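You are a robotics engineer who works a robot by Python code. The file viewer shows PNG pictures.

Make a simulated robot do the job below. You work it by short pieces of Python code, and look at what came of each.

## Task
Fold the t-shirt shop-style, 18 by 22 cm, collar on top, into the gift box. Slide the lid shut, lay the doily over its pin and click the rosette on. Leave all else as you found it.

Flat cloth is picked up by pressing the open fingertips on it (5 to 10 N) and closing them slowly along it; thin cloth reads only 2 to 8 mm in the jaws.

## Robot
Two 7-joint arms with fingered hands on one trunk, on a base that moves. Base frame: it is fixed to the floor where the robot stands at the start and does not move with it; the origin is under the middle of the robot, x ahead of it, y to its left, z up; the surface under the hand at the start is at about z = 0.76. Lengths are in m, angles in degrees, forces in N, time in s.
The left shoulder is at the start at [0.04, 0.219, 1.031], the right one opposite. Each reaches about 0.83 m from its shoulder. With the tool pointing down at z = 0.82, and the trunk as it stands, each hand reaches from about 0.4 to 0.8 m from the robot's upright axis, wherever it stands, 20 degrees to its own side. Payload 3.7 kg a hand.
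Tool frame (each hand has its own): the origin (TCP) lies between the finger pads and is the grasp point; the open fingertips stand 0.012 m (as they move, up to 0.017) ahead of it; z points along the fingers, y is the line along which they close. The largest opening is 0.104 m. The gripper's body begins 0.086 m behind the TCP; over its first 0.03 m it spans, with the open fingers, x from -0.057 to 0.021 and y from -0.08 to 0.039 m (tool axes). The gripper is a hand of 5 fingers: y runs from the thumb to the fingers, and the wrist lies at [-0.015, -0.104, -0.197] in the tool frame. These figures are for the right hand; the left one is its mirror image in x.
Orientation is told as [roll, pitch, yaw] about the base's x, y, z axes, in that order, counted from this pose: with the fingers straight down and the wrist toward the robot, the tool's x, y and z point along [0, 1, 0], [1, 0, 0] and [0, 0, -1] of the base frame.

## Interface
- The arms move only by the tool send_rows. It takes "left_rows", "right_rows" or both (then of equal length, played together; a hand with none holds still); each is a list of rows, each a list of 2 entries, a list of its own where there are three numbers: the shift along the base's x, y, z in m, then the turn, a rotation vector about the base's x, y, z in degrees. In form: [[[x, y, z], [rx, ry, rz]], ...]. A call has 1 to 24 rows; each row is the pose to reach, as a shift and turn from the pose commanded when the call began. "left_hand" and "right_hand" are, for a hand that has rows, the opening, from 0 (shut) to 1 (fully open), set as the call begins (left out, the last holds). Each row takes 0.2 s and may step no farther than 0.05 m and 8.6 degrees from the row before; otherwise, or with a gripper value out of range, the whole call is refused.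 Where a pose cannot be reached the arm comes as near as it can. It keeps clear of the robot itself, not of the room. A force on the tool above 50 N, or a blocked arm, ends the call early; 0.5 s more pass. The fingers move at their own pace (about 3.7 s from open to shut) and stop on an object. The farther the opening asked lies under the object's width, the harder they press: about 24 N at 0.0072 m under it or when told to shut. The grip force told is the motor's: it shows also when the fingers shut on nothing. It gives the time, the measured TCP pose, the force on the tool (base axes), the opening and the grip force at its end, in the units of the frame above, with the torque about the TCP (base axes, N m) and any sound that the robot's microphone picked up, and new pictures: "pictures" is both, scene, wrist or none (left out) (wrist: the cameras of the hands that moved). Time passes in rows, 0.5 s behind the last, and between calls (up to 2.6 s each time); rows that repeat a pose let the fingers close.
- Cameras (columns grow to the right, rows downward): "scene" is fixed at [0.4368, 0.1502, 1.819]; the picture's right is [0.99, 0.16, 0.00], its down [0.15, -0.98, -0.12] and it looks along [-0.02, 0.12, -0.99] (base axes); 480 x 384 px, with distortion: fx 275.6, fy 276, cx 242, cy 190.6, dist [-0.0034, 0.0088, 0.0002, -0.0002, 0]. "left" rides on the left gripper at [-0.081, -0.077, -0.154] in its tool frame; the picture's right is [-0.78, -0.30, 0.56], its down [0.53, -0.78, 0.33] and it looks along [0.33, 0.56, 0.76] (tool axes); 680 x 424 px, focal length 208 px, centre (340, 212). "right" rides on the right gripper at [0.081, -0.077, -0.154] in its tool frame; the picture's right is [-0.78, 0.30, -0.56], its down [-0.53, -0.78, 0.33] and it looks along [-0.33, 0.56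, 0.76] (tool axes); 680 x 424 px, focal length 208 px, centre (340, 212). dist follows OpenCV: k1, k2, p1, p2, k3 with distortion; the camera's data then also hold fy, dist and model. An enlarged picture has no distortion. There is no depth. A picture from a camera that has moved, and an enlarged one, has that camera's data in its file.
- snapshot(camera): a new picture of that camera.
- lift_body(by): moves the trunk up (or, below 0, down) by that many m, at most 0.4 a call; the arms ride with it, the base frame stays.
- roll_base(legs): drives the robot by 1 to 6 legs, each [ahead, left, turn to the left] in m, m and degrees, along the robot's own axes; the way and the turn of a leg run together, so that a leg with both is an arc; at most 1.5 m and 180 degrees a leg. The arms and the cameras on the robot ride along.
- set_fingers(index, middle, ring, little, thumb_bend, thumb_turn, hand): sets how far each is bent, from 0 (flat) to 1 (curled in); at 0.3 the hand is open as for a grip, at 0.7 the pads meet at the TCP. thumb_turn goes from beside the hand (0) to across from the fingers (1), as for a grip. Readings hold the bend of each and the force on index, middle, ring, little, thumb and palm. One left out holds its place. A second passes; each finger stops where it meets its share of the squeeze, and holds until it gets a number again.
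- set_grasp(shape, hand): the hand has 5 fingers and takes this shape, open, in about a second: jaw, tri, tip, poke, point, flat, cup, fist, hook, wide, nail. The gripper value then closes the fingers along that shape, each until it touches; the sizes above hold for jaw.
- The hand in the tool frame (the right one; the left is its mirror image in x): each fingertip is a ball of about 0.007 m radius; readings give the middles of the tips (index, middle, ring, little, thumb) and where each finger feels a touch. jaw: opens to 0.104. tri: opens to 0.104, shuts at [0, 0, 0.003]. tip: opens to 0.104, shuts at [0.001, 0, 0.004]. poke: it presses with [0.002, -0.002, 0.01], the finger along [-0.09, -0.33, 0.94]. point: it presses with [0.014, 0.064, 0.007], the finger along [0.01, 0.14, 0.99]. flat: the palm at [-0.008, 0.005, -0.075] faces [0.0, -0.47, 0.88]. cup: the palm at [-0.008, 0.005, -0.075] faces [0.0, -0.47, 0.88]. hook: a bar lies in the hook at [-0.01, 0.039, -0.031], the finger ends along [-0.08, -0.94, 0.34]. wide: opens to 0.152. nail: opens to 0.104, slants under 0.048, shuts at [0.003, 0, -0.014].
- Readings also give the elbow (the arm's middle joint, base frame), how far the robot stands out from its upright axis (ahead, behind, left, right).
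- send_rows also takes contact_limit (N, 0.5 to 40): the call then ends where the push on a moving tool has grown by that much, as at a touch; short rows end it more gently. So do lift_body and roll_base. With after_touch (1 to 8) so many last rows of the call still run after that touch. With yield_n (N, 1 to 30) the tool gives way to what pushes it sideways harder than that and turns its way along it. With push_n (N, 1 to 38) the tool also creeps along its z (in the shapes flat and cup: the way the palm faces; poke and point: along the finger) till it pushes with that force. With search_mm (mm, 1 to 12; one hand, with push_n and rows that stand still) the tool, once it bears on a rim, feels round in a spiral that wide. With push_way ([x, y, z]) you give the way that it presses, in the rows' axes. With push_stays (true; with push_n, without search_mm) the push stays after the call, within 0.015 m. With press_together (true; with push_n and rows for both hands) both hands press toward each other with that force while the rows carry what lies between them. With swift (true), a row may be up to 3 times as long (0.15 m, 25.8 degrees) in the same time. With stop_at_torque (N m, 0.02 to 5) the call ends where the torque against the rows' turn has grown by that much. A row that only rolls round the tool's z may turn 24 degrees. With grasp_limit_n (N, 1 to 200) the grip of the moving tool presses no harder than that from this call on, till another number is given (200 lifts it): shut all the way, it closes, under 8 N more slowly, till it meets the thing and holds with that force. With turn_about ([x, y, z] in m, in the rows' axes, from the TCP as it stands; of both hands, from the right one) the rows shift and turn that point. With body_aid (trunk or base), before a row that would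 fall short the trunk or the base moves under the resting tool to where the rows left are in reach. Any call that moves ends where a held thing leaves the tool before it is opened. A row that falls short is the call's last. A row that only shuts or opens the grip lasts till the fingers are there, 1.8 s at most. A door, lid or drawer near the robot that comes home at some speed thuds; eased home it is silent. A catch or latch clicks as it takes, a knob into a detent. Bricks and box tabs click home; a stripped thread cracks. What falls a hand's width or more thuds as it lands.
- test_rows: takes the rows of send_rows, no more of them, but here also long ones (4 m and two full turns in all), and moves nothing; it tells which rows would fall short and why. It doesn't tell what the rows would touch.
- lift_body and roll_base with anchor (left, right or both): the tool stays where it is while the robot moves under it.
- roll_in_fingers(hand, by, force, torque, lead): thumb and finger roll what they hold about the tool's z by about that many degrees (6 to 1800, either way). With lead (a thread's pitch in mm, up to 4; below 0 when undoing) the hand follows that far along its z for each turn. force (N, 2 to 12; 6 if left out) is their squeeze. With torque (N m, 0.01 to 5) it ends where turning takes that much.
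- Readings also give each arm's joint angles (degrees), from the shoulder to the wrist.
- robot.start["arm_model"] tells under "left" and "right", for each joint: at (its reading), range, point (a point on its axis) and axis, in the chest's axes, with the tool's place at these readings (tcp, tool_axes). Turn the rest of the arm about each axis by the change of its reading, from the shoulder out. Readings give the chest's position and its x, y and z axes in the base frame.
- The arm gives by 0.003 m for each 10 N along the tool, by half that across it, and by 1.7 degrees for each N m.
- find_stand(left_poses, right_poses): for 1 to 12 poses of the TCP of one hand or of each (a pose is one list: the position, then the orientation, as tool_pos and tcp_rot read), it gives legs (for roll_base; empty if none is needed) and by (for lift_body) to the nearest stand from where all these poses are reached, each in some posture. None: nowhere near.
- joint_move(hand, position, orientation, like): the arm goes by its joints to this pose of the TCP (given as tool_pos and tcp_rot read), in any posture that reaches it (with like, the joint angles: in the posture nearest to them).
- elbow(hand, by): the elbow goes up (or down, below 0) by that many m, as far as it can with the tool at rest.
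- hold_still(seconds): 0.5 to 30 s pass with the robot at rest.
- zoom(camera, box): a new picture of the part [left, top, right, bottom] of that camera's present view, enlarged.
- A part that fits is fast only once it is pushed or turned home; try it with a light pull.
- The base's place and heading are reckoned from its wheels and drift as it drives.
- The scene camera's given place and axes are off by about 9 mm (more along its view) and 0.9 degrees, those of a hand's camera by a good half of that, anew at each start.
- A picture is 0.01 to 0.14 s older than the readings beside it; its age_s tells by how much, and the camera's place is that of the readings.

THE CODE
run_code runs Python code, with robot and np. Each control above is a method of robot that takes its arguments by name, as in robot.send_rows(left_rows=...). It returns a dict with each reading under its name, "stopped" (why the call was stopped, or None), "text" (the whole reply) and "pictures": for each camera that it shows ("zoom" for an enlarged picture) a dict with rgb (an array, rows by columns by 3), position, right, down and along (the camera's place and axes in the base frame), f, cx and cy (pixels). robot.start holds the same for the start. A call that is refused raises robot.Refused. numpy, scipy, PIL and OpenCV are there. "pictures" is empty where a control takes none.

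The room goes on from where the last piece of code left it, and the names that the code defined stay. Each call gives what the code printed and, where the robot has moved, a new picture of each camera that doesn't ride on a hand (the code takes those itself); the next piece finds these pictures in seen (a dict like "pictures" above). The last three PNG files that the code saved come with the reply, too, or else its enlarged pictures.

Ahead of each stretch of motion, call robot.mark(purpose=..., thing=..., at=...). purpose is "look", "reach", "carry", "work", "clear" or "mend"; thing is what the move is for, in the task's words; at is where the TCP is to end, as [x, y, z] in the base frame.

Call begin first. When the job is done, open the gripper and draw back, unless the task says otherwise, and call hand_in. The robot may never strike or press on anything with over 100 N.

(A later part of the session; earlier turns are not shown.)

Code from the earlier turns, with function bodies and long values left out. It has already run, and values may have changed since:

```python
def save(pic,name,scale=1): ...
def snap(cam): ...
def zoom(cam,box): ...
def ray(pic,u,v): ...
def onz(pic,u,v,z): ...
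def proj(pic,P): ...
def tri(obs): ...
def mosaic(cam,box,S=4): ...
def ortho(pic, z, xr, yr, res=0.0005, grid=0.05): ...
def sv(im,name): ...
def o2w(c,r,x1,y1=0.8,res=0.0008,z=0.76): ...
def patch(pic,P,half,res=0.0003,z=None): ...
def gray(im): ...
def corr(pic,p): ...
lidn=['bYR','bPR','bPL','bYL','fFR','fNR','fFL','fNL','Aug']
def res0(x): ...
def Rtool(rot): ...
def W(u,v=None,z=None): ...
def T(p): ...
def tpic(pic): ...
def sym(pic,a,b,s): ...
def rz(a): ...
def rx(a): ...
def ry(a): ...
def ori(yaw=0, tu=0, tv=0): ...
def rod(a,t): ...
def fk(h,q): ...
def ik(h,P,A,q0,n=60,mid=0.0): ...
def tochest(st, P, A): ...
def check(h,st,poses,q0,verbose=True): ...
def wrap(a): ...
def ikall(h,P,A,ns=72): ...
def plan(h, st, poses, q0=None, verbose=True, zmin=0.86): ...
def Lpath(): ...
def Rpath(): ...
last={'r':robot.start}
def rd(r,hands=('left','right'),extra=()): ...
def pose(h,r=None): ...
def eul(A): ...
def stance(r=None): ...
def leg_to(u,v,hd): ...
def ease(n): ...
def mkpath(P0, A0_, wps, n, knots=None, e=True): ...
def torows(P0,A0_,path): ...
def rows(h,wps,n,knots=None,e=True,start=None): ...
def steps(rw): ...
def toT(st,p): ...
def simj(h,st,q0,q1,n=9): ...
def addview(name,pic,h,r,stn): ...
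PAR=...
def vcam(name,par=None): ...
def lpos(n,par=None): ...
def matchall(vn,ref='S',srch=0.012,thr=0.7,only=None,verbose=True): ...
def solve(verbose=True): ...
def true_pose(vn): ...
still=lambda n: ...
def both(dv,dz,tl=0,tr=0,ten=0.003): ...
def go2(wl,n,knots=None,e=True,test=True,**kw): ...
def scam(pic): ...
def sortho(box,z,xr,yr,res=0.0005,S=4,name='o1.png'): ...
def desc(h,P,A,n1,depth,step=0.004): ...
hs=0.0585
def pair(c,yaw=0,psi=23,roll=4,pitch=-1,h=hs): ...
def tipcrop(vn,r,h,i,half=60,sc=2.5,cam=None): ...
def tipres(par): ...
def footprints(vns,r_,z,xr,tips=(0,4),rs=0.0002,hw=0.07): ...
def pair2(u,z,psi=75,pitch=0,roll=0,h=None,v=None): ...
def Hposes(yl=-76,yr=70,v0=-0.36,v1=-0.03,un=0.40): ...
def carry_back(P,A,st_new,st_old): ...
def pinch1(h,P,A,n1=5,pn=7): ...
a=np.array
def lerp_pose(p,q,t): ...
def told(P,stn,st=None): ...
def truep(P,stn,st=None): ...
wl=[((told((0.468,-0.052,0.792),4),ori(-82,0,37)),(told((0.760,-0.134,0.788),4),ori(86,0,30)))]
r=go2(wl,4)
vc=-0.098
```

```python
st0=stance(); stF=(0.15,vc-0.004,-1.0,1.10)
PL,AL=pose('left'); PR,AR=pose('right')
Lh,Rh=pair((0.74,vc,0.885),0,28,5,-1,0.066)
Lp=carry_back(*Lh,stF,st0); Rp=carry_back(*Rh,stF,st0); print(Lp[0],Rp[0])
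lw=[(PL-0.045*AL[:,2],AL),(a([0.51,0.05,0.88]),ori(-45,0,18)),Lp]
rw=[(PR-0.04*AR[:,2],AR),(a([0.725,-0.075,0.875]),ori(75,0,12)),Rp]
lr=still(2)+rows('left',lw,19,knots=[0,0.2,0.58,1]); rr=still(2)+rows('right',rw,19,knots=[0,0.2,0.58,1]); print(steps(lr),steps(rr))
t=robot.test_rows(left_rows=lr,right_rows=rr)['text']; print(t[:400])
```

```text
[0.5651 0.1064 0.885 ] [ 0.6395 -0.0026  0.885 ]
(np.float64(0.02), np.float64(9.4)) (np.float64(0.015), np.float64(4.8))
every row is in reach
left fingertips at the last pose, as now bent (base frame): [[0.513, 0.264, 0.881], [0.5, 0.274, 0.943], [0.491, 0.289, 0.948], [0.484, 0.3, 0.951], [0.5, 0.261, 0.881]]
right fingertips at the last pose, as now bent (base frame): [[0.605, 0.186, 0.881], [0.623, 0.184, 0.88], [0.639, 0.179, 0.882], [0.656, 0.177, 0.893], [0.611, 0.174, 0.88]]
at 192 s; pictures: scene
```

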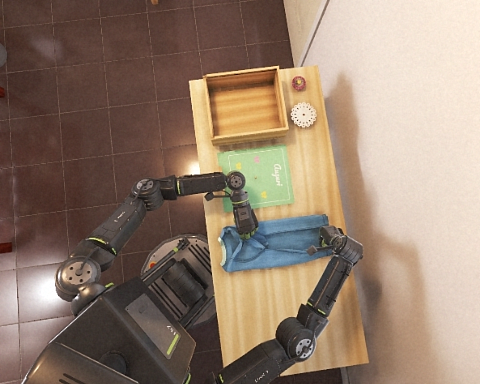

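```python
kn=[0,0.18,0.6,1]
lr=still(2)+rows('left',lw,22,knots=kn); rr=still(2)+rows('right',rw,22,knots=kn); print(steps(lr),steps(rr))
if steps(lr)[1]<8.6:
    robot.mark(purpose='reach',thing='t-shirt',at=list(W(0.785,vc,0.776)))
    r=rd(robot.send_rows(left_rows=lr,right_rows=rr,left_hand=0.3,right_hand=0.3))
    r=rd(robot.set_grasp(shape='jaw',hand='left'),('left',))
    leg=leg_to(*stF[:3]); print(leg)
    r=rd(robot.roll_base(legs=[leg])); print(stance())
    m=sortho([200,170,380,362],0.770,(0.28,0.88),(-0.35,0.10),0.0005)
    save(snap('right'),'r1.png',2); save(snap('left'),'l1.png',2)
```

```text
(np.float64(0.015), np.float64(7.4)) (np.float64(0.014), np.float64(3.8))
t 198.9 stopped None
  left uvz [0.5655 0.1048 0.8846] rot [-4.0, -3.3, 23.1] F [-0.3 -0.4  0.3] M [ 0.05 -0.01  0.04] w 0.032 g 0.1 ff [0.0, 0.0, 0.1, 0.1, 0.0, 0.0]
     q [79.3, 34.1, -79.0, 89.0, 64.4, -57.2, 32.0] el [0.164 0.202 1.055]
  right uvz [ 0.6396 -0.0029  0.8847] rot [4.1, -2.9, 79.3] F [ 0.3  0.  -0.3] M [0.02 0.03 0.02] w 0.0313 g 0.1 ff [0.0, 0.0, 0.0, 0.0, 0.0, 0.1]
     q [68.7, 26.5, -62.1, 86.0, 56.7, -67.3, 24.9] el [ 0.568 -0.401  1.005]
  > left joints allow a turn about the tool's z of: [90.0, -130.0]
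  > right joints allow a turn about the tool's z of: [130.0, -80.0]
t 199.8 stopped None
  left uvz [0.5654 0.1048 0.8843] rot [-4.0, -3.3, 23.1] F [-0.2 -0.4  0. ] M [ 0.04 -0.03  0.03] w 0.098 g 0.0 ff [0.0, 0.0, 0.0, 0.0, 0.1, 0.0]
     q [79.3, 34.1, -79.0, 89.0, 64.5, -57.2, 31.9] el [0.164 0.202 1.055]
[0.08532754958440342, 0.17285078115386995, -34.55]
t 202.1 stopped None
  left uvz [ 0.7385 -0.0231  0.8858] rot [-3.9, -3.4, -10.5] F [-0.1 -0.3  0.3] M [0.05 0.   0.01] w 0.098 g 0.0 ff [0.1, 0.0, 0.1, 0.1, 0.0, 0.0]
     q [79.4, 34.1, -79.0, 89.1, 64.4, -57.3, 31.9] el [0.459 0.28  1.055]
  right uvz [ 0.7406 -0.1541  0.885 ] rot [4.1, -3.0, 45.8] F [-0.1 -0.2 -0.3] M [ 0.04 -0.03  0.01] w 0.0313 g 0.1 ff [0.0, 0.0, 0.0, 0.0, 0.0, 0.0]
     q [68.7, 26.6, -62.0, 86.1, 56.6, -67.3, 25.0] el [ 0.462 -0.446  1.005]
(np.float64(0.15032487229490465), np.float64(-0.10017700718987667), np.float64(-0.15856192219592657), np.float64(1.1015))
at 204 s; pictures: scene, o1.png, r1.png, l1.png
```

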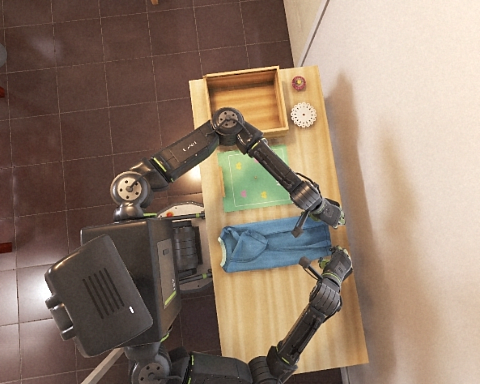

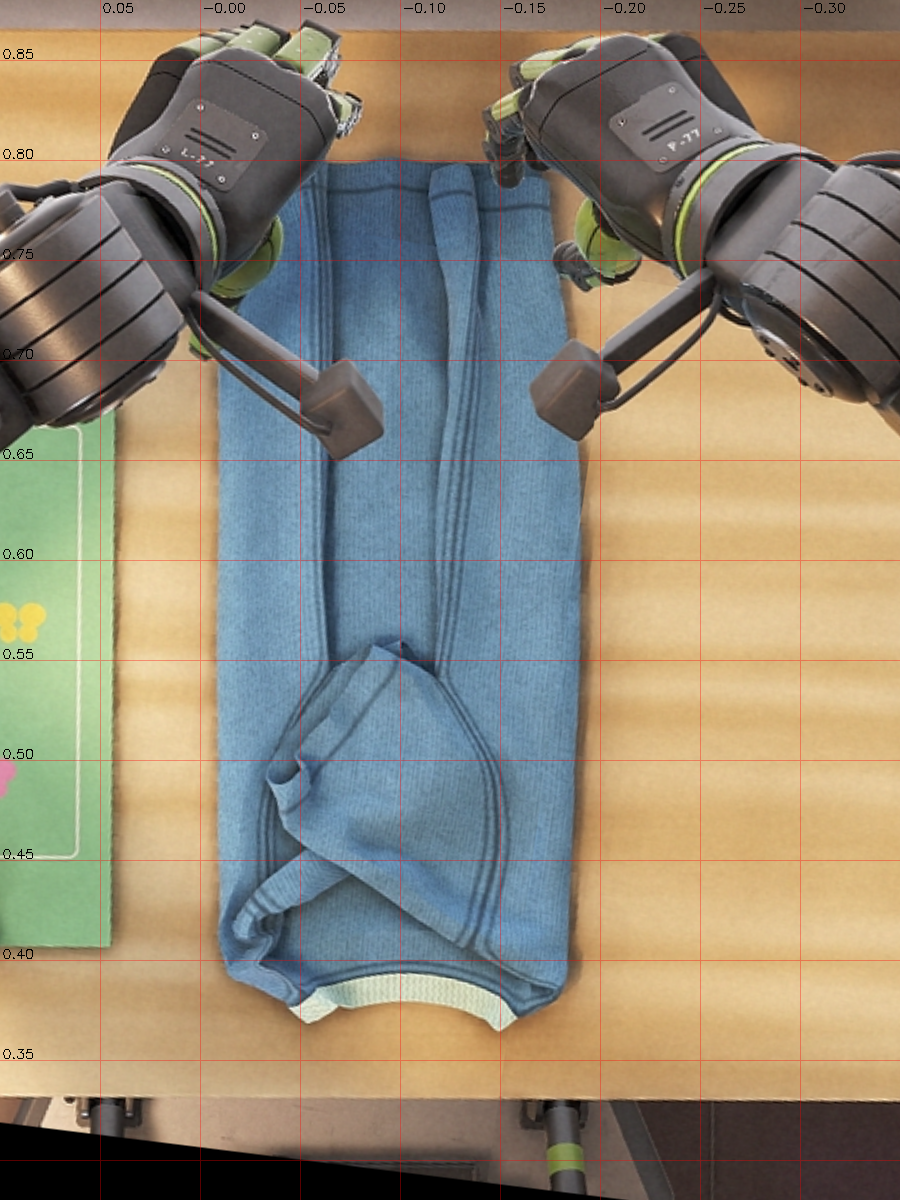

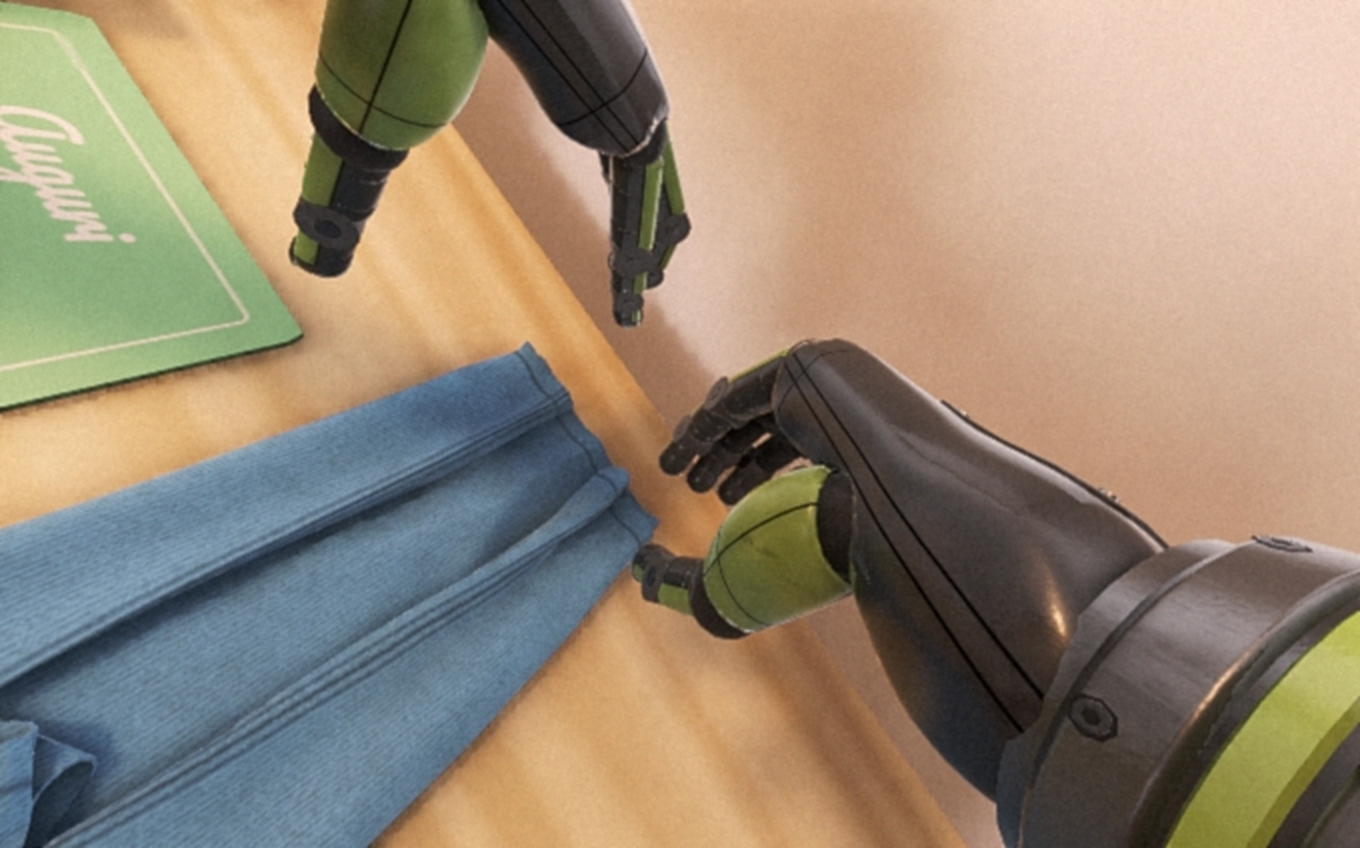

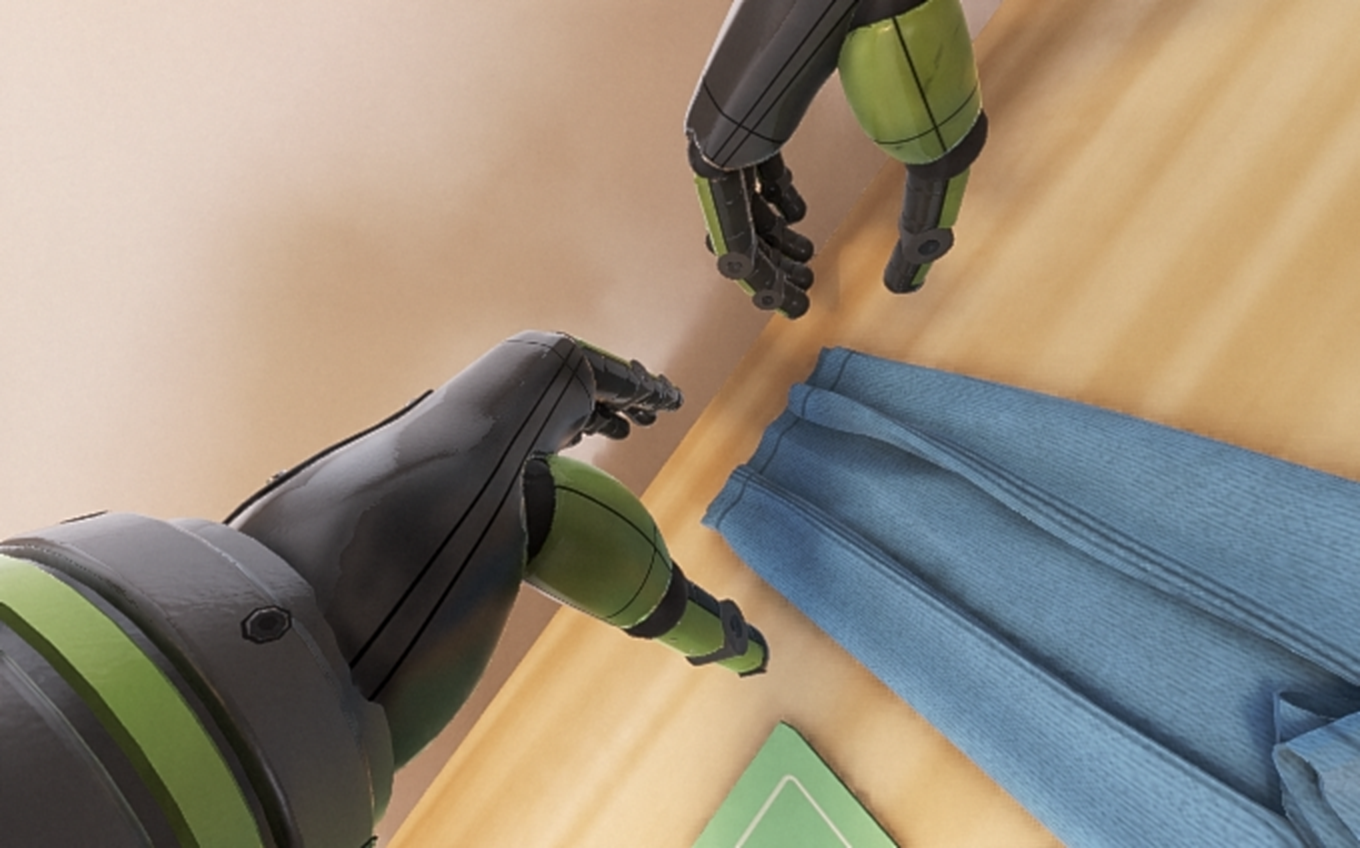

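```python
r=last['r']
pr=mosaic('right',[0,0,350,330],3); addview('R5a',pr,'right',r,5)
pl=mosaic('left',[330,140,680,424],3); addview('L5a',pl,'left',r,5)
PAR['d5']=np.array([0.005,0.002,0.0])
matchall('R5a',only=lidn,srch=0.02); matchall('L5a',only=lidn,srch=0.02); solve(False); print(PAR['d5'],PAR['e_R5a'],PAR.get('e_L5a'))
ims=[ortho(vcam(v),0.772,(0.72,0.83),(-0.20,0.01),0.0002,0.02) for v in ('R5a','L5a')]
sv(np.vstack([im[:548,:1048] for im in ims]),'o1.png')
```

```text
R5a [('fFR', 0.92, [2.5, 2.0])]
L5a [('fFR', 0.95, [4.8, 9.5])]
[ 0.0006 -0.0021 -0.0041] [ 0.0008  0.0022  0.0016  0.0017  0.0001 -0.001 ] [-0.0008 -0.0024 -0.0009 -0.001   0.0001  0.0007]
at 208 s; pictures: o1.png
```

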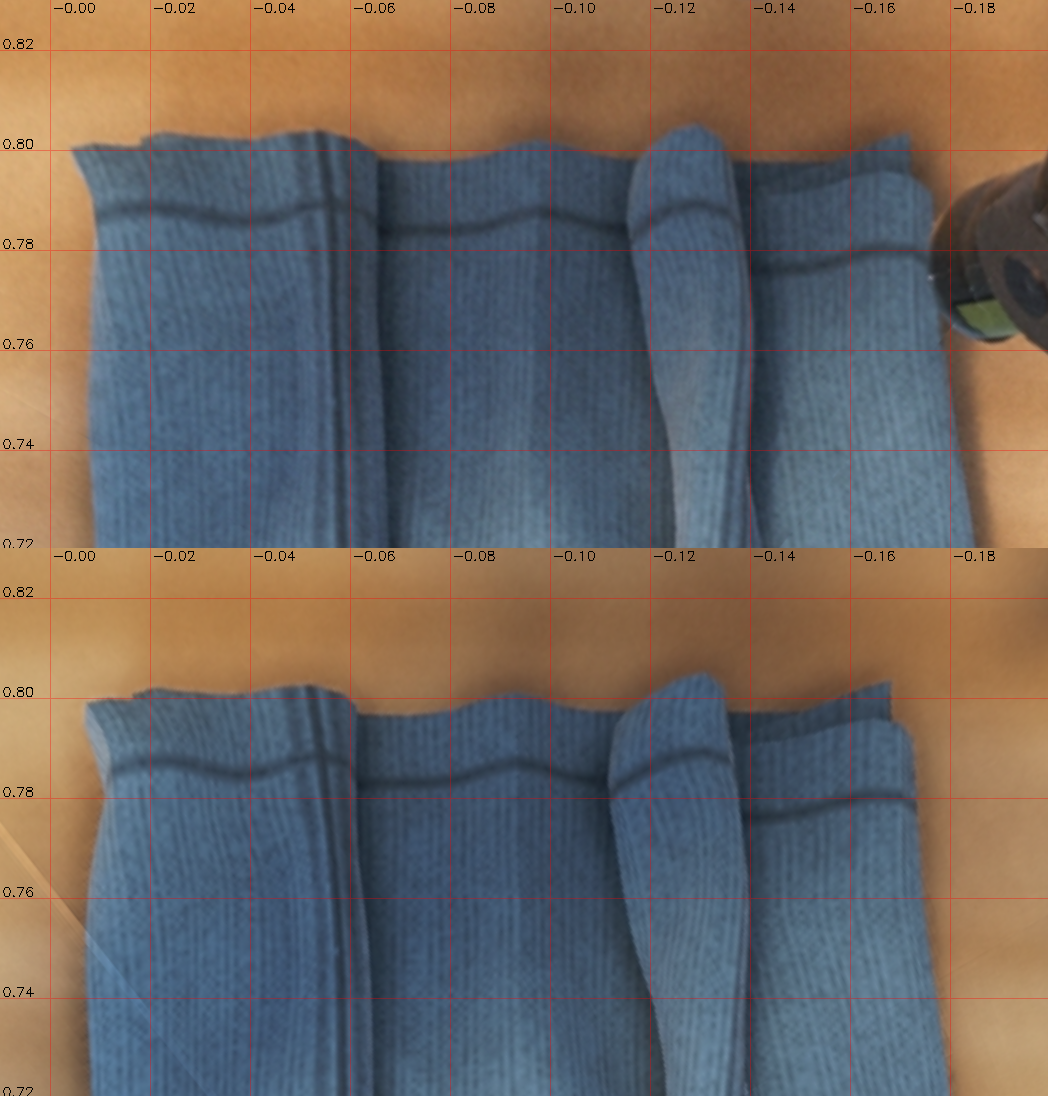

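```python
vt=-0.0875; hh=0.058
Lp,Rp=pair((0.7765,vt,0.797),0,26,3,-1,hh)
r=go2([(Lp,Rp)],12,left_hand=0.36,right_hand=0.36)
dn=[[[0,0,-0.004*(i+1)],[0,0,0]] for i in range(7)]
r=rd(robot.send_rows(left_rows=dn,right_rows=dn,contact_limit=4))
r=rd(robot.send_rows(left_rows=still(2),right_rows=still(2),push_n=7))
r=rd(robot.send_rows(left_rows=still(6),right_rows=still(6),left_hand=0,right_hand=0,push_n=7),extra=('fingertips',))
save(mosaic('left',[230,110,450,320],4),'l2.png',1); save(mosaic('right',[230,110,450,320],4),'r2.png',1)
m=sortho([200,170,380,362],0.770,(0.28,0.88),(-0.35,0.10),0.0005)
```

```text
(np.float64(0.01), np.float64(0.3)) (np.float64(0.01), np.float64(0.4))
t 212.6 stopped None
  left uvz [ 0.7771 -0.0289  0.7958] rot [-2.4, -2.1, -9.1] F [-0.7 -0.4  0.2] M [ 0.07 -0.06  0.06] w 0.0386 g 0.1 ff [0.0, 0.0, 0.1, 0.1, 0.1, 0.1]
     q [72.2, 25.9, -81.2, 73.1, 59.8, -49.2, 27.2] el [0.47  0.239 1.015]
  right uvz [ 0.7772 -0.1447  0.7969] rot [2.5, -2.1, 43.0] F [ 0.1 -0.1 -0.1] M [ 0.01 -0.    0.02] w 0.0361 g 0.1 ff [0.0, 0.0, 0.1, 0.1, 0.0, 0.0]
     q [63.5, 19.5, -65.0, 71.2, 49.8, -57.6, 22.2] el [ 0.464 -0.408  0.974]
  > left joints allow a turn about the tool's z of: [60.0, -100.0]
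  > right joints allow a turn about the tool's z of: [100.0, -60.0]
t 214.4 stopped stopped in row 7 (right hand): the force on the tool changed by as much as was asked; the commanded pose now lies on the row's line, as far along as the tool got
  left uvz [ 0.7775 -0.0289  0.7773] rot [-2.3, -2.0, -9.1] F [-0.3 -0.1  1. ] M [ 0.04 -0.02  0.04] w 0.0363 g 0.1 ff [0.1, 0.0, 0.0, 0.0, 0.0, 0.0]
     q [71.3, 25.3, -82.8, 71.4, 59.4, -46.8, 27.4] el [0.469 0.236 1.009]
  right uvz [ 0.7778 -0.1444  0.7791] rot [2.5, -2.0, 43.0] F [ 0.2 -0.4  1.4] M [-0.01  0.04  0.03] w 0.0368 g 0.0 ff [0.0, 0.1, 0.0, 0.0, 0.1, 0.0]
     q [62.1, 18.8, -65.2, 69.4, 49.1, -55.7, 21.4] el [ 0.462 -0.404  0.966]
  > left joints allow a turn about the tool's z of: [60.0, -100.0]
  > right joints allow a turn about the tool's z of: [90.0, -60.0]
  > stopped in row 7 (right hand): the force on the tool changed by as much as was asked; the commanded pose now lies on the row's line, as far along as the tool got
t 215.2 stopped None
  left uvz [ 0.7769 -0.0297  0.7755] rot [-2.3, -2.1, -9.1] F [-0.5 -0.   4.4] M [0.09 0.07 0.04] w 0.0391 g 0.1 ff [0.1, 0.0, 0.1, 0.0, 0.0, 0.0]
     q [71.1, 25.1, -82.8, 71.0, 59.3, -46.5, 27.2] el [0.469 0.235 1.008]
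  right uvz [ 0.7776 -0.1449  0.7791] rot [2.5, -2.1, 43.0] F [ 0.3 -0.8  6.1] M [-0.06  0.19  0.04] w 0.035 g 0.0 ff [0.0, 0.0, 0.1, 0.1, 0.0, 0.0]
     q [62.1, 18.7, -65.2, 69.1, 49.2, -55.6, 21.2] el [ 0.461 -0.404  0.965]
  > left joints allow a turn about the tool's z of: [60.0, -100.0]
  > right joints allow a turn about the tool's z of: [90.0, -50.0]
t 218.7 stopped None
  left uvz [ 0.7779 -0.0298  0.7758] rot [-2.3, -2.3, -9.1] F [-2.1  0.7  7.9] M [0.08 0.01 0.05] w 0.0 g 23.7 ff [0.0, 0.1, 0.1, 0.1, 0.1, 0.0]
     q [71.0, 24.8, -82.7, 70.5, 59.4, -46.3, 26.9] el [0.47  0.234 1.007]
     fingertips [[-0.0079, 0.004, 0.0055], [0.0096, 0.0041, 0.0039], [0.027, -0.0005, -0.0007], [0.0425, 0.0016, -0.0118], [0.0002, -0.0089, 0.0028]]
  right uvz [ 0.7771 -0.1434  0.7783] rot [2.5, -2.3, 43.1] F [-1.5 -0.2  6.8] M [-0.    0.05  0.04] w 0.0 g 24.4 ff [0.1, 0.0, 0.0, 0.0, 0.0, 0.0]
     q [61.9, 18.6, -65.2, 69.0, 48.9, -55.2, 21.3] el [ 0.462 -0.403  0.964]
     fingertips [[0.0057, 0.0029, 0.0038], [-0.0129, -0.0008, 0.0045], [-0.0278, -0.0007, 0.0], [-0.0421, 0.0028, -0.0128], [-0.001, -0.0082, 0.0033]]
  > left joints allow a turn about the tool's z of: [60.0, -100.0]
  > right joints allow a turn about the tool's z of: [90.0, -50.0]
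at 219 s; pictures: scene, l2.png, r2.png, o1.png
```

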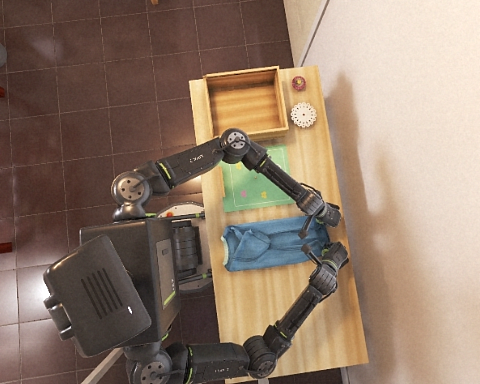

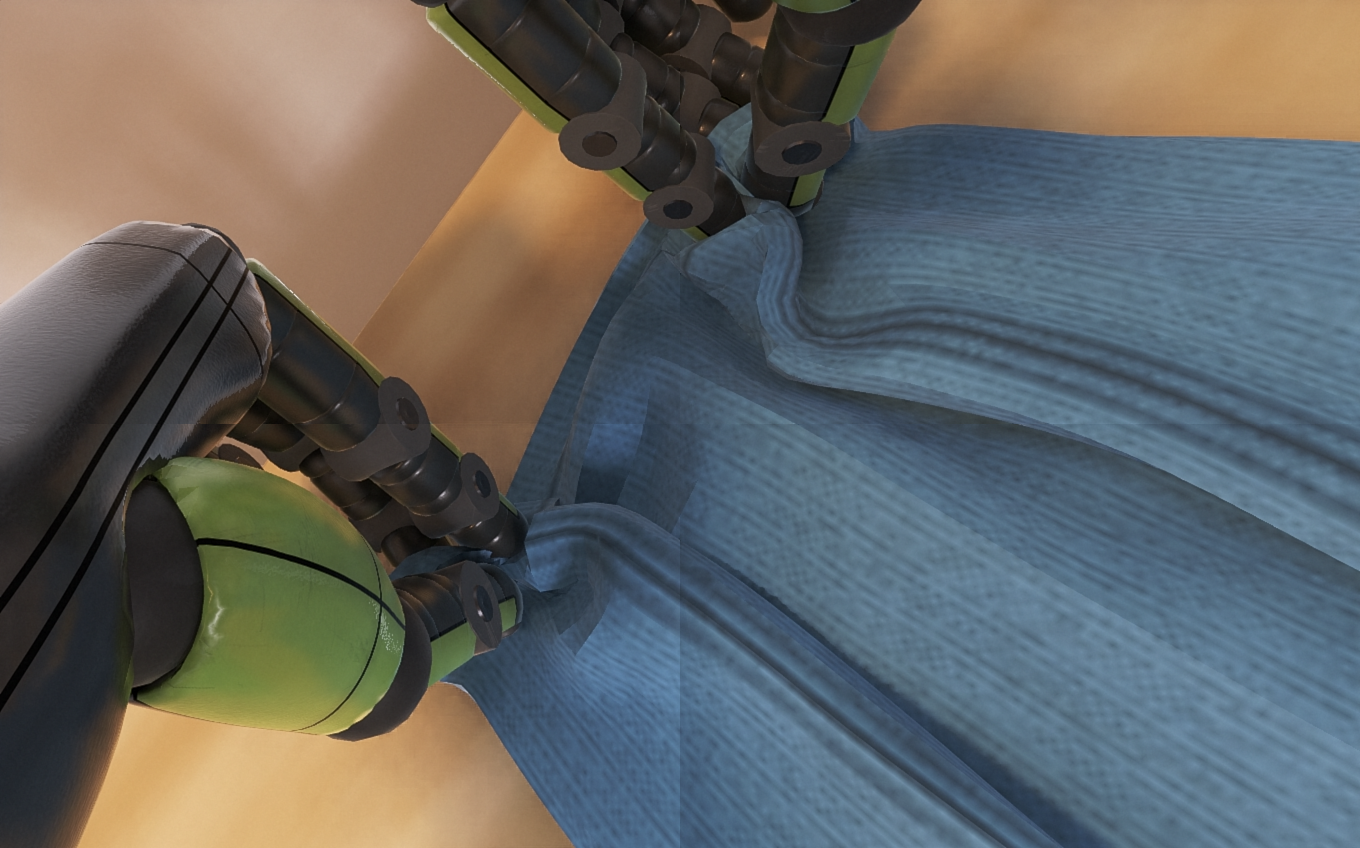

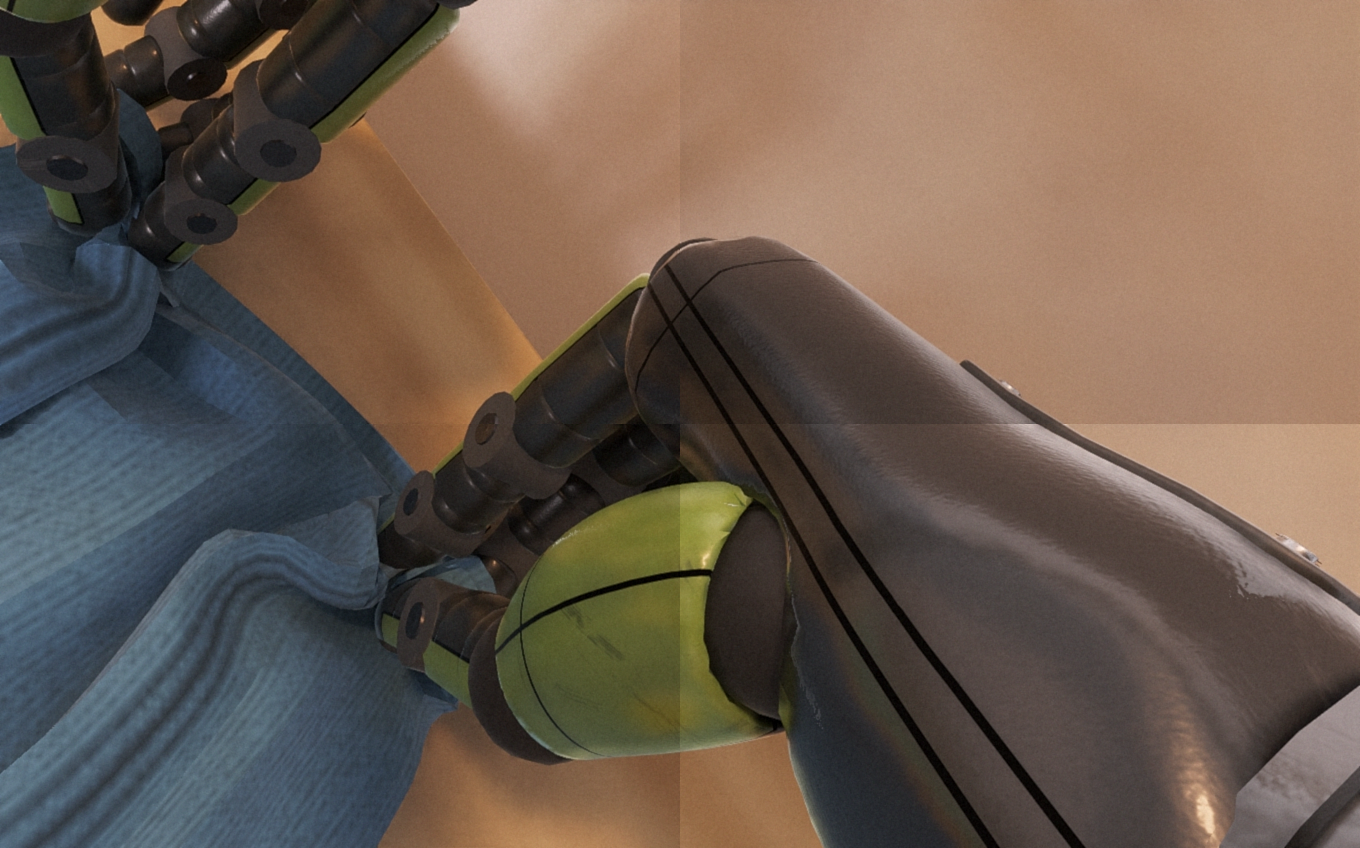

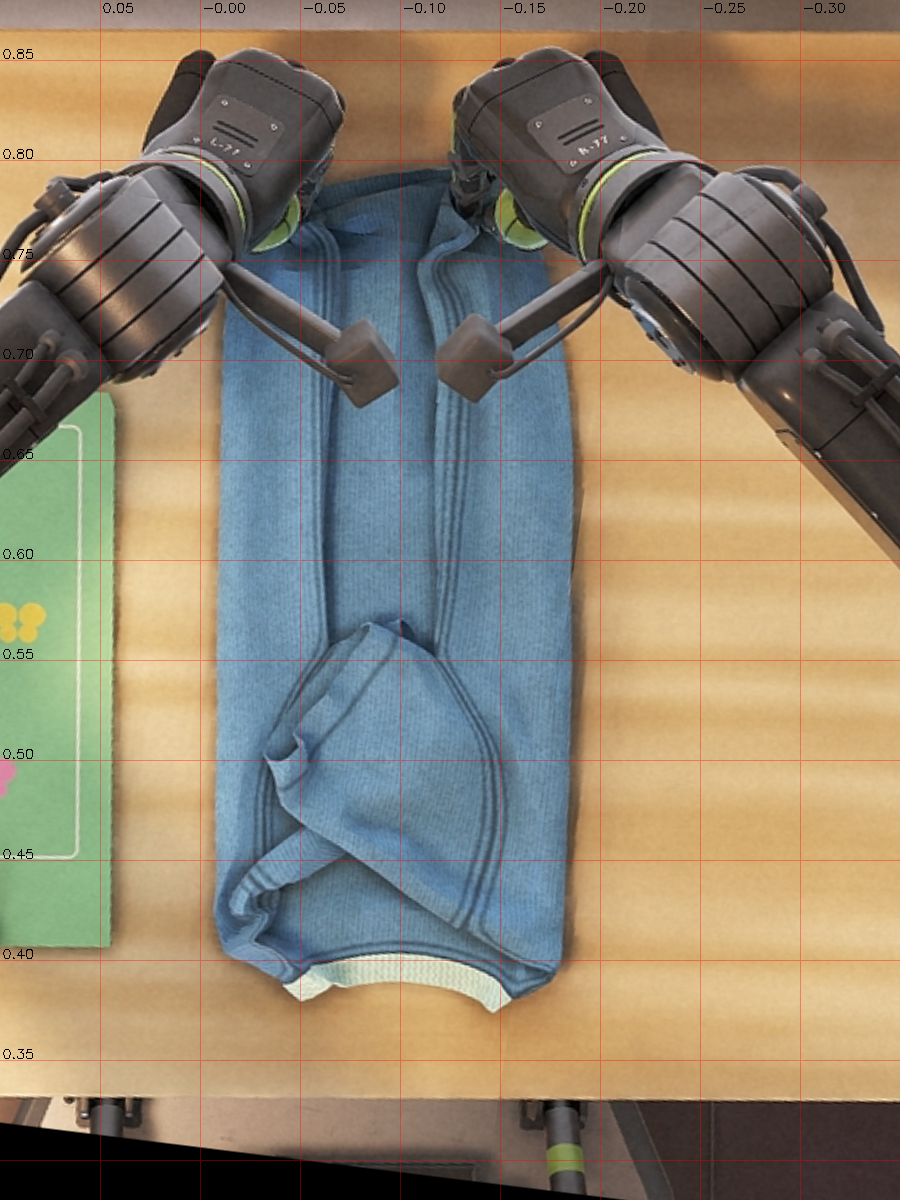

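```python
robot.mark(purpose='work',thing='t-shirt',at=list(W(0.44,-0.094,0.80)))
vt=-0.0875
r=go2([pair((0.758,vt,0.84),0,26,3,-5,hh),pair((0.697,vt,0.908),0,26,3,-12,hh)],9)
leg=leg_to(stance()[0]-0.18,stance()[1],stance()[2]); print(leg)
r=rd(robot.roll_base(legs=[leg])); print(stance())
m=sortho([200,170,380,362],0.770,(0.28,0.88),(-0.35,0.10),0.0005)
save(snap('right'),'r1.png',2); save(snap('left'),'l1.png',2)
```

```text
(np.float64(0.021), np.float64(1.6)) (np.float64(0.021), np.float64(1.6))
t 221.5 stopped None
  left uvz [ 0.6965 -0.0289  0.9035] rot [2.5, -11.8, -8.9] F [-0.1 -0.5  0.1] M [ 0.05 -0.01  0.05] w 0.0 g 24.6 ff [0.1, 0.0, 0.0, 0.2, 0.0, 0.0]
     q [77.5, 39.0, -78.9, 108.7, 44.6, -62.6, 49.4] el [0.443 0.303 1.049]
  right uvz [ 0.6975 -0.1472  0.9032] rot [-2.9, -12.0, 42.7] F [ 0.3 -0.1 -0.5] M [0.02 0.   0.04] w 0.0 g 24.0 ff [0.0, 0.0, 0.1, 0.0, 0.0, 0.0]
     q [64.4, 30.6, -62.5, 107.0, 37.9, -72.8, 41.0] el [ 0.446 -0.466  0.989]
  > left joints allow a turn about the tool's z of: [190.0, -140.0]
  > right joints allow a turn about the tool's z of: [140.0, -190.0]
[-0.1755923623213494, 0.0010226606081200655, 0.19857877136330515]
t 223.6 stopped None
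  left uvz [ 0.5208 -0.0224  0.9034] rot [2.5, -11.9, -8.5] F [-0.4 -0.2  0.3] M [ 0.02 -0.01  0.02] w 0.0 g 24.0 ff [0.0, 0.0, 0.0, 0.1, 0.0, 0.0]
     q [77.5, 39.0, -78.9, 108.6, 44.6, -62.6, 49.3] el [0.264 0.307 1.049]
  right uvz [ 0.5226 -0.1411  0.9034] rot [-2.8, -12.0, 43.1] F [ 0.5 -0.1 -0.3] M [0.03 0.02 0.06] w 0.0 g 24.3 ff [0.0, 0.1, 0.0, 0.0, 0.0, 0.1]
     q [64.5, 30.6, -62.5, 106.9, 38.0, -72.8, 40.9] el [ 0.273 -0.462  0.989]
(np.float64(-0.024774491030091463), np.float64(-0.09740880142061044), np.float64(0.2980638821980856), np.float64(1.1013))
at 224 s; pictures: scene, o1.png, r1.png, l1.png
```

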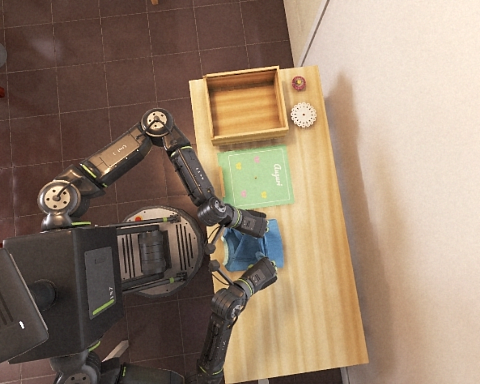

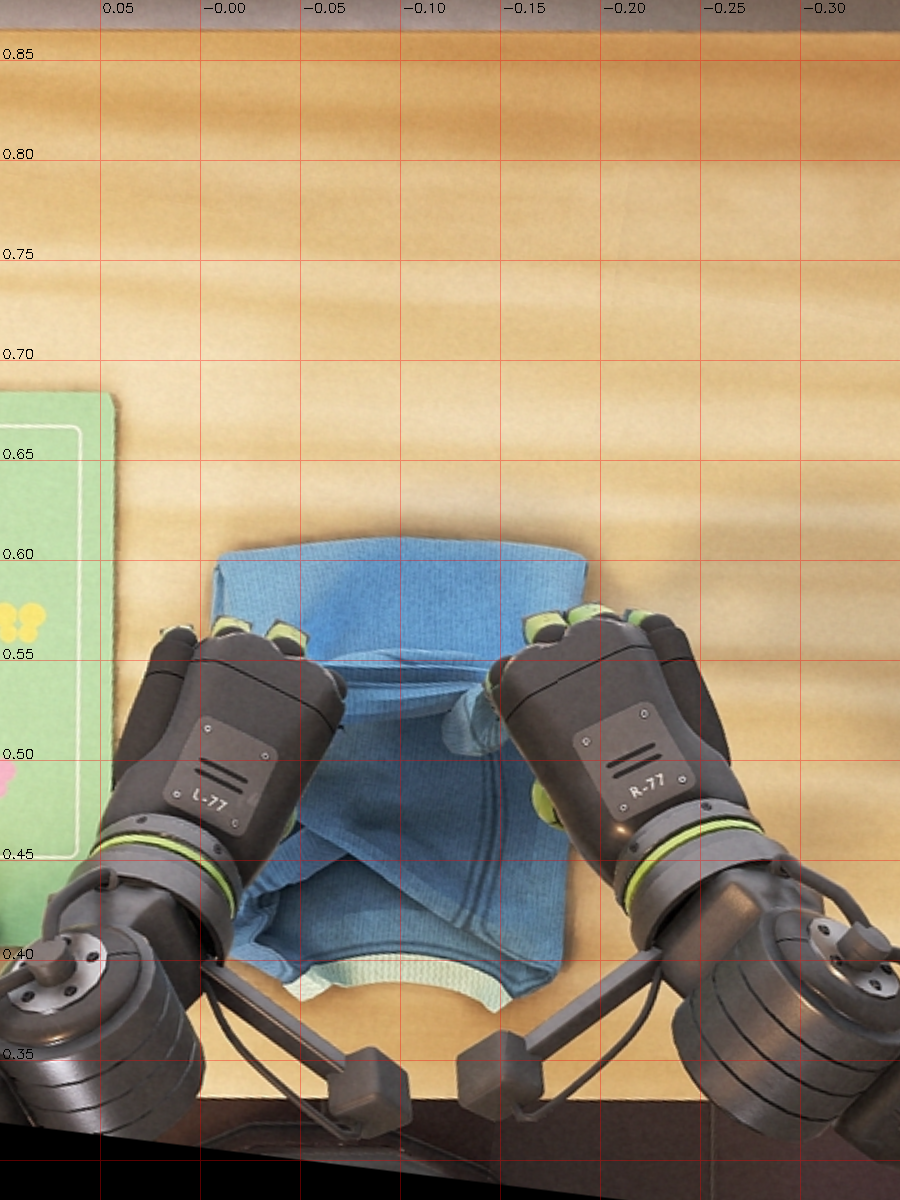

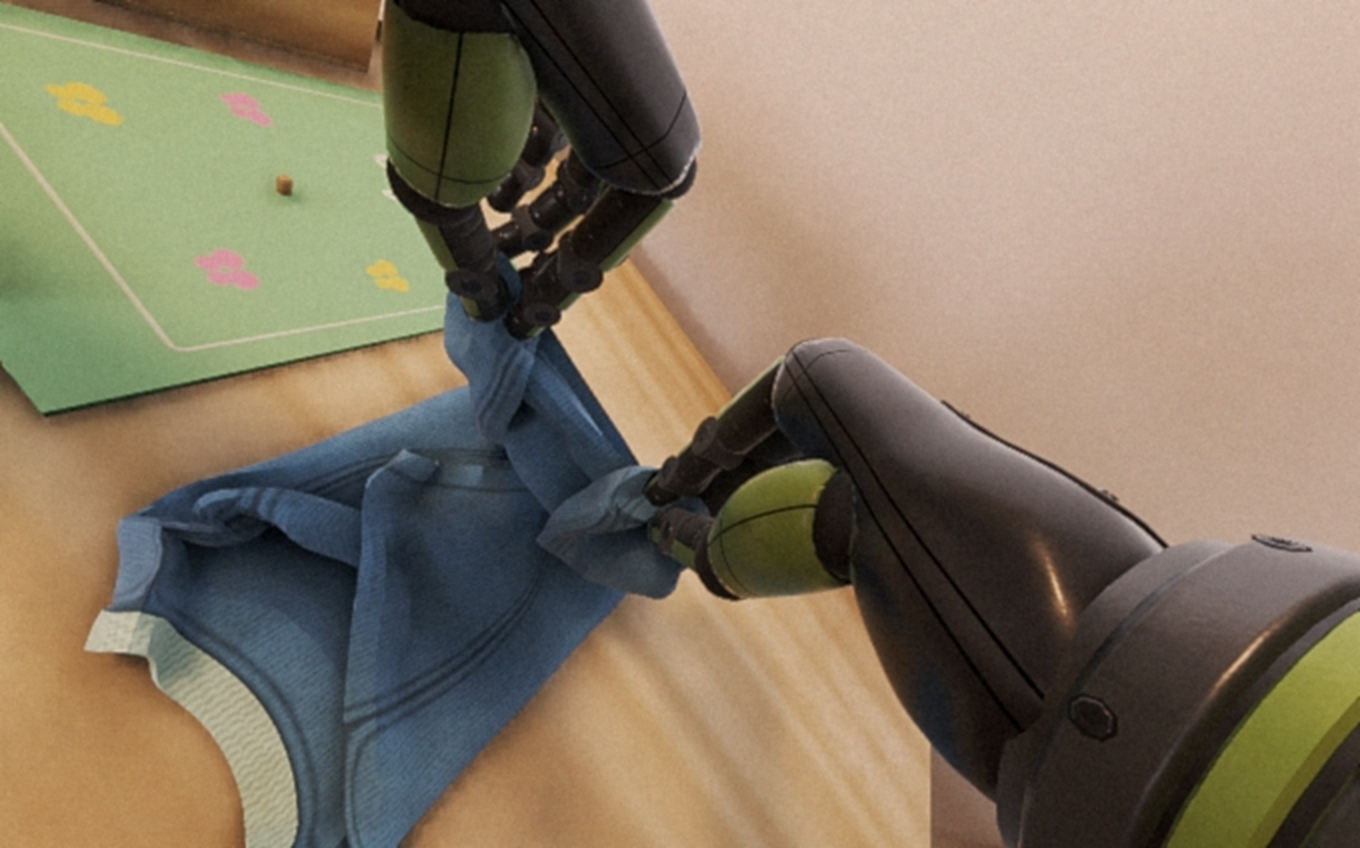

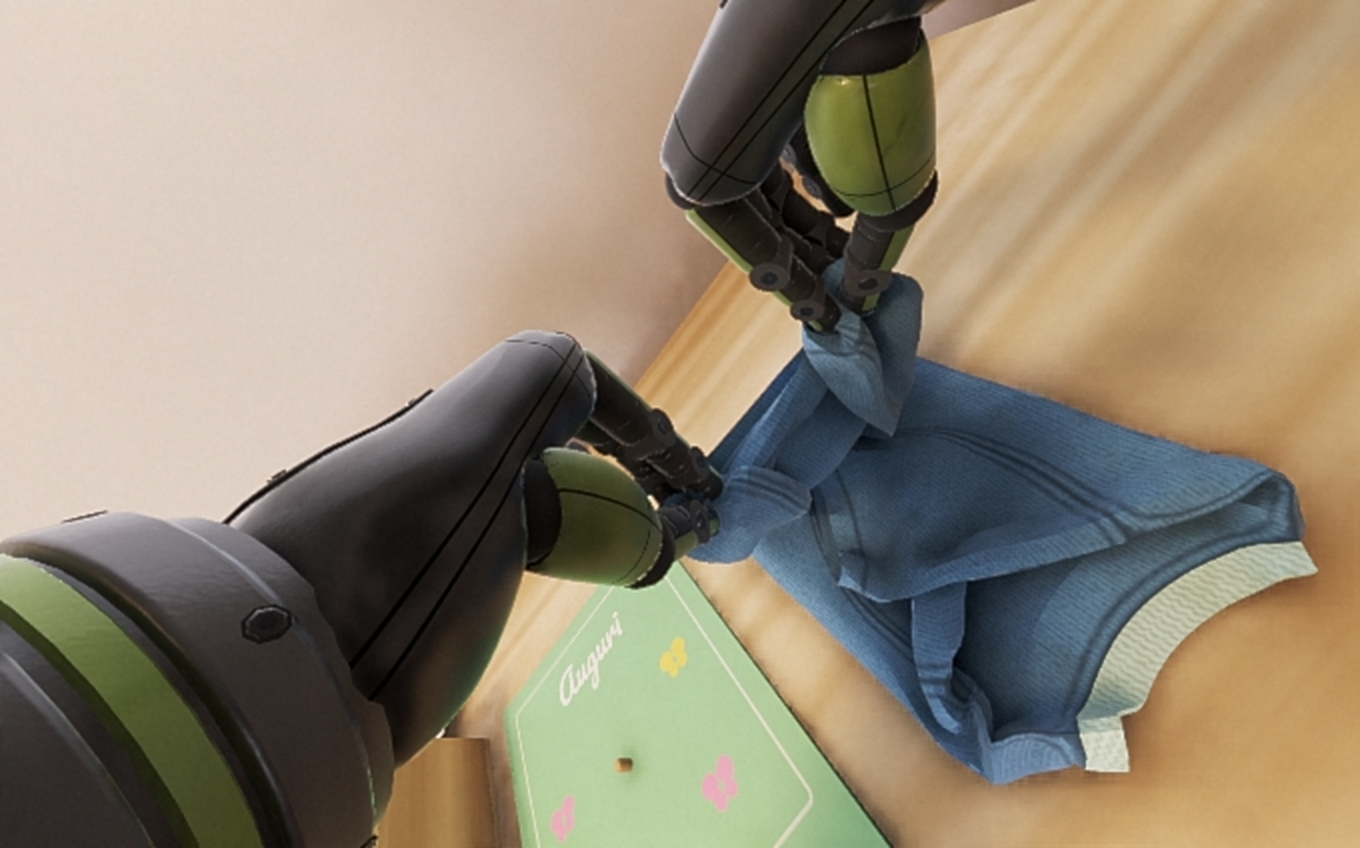

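```python
vt=-0.090
r=go2([pair((0.468,vt+0.003,0.852),0,26,3,-22,hh),pair((0.436,vt,0.802),0,26,3,-33,hh)],9)
m=sortho([200,200,320,296],0.772,(0.32,0.68),(-0.26,0.06),0.0003)
save(snap('right'),'r1.png',2); save(snap('left'),'l1.png',2)
```

```text
(np.float64(0.018), np.float64(3.0)) (np.float64(0.018), np.float64(3.0))
t 225.9 stopped None
  left uvz [ 0.4363 -0.0324  0.8028] rot [12.9, -31.0, -11.8] F [-0.  -0.7 -0.1] M [ 0.04 -0.02  0.08] w 0.0 g 23.9 ff [0.1, 0.0, 0.0, 0.0, 0.0, 0.1]
     q [51.2, 42.2, -88.3, 125.2, -16.0, -66.0, 72.3] el [0.205 0.321 0.947]
  right uvz [ 0.4355 -0.1481  0.8019] rot [-12.9, -30.7, 45.5] F [ 0.7 -0.5 -0.4] M [ 0.05 -0.03  0.12] w 0.0 g 23.9 ff [0.0, 0.0, 0.1, 0.1, 0.0, 0.0]
     q [37.0, 37.9, -72.6, 124.6, -16.4, -65.3, 59.5] el [ 0.177 -0.496  0.896]
  > left joints allow a turn about the tool's z of: [80.0, -100.0]
  > right joints allow a turn about the tool's z of: [100.0, -80.0]
at 226 s; pictures: scene, o1.png, r1.png, l1.png
```

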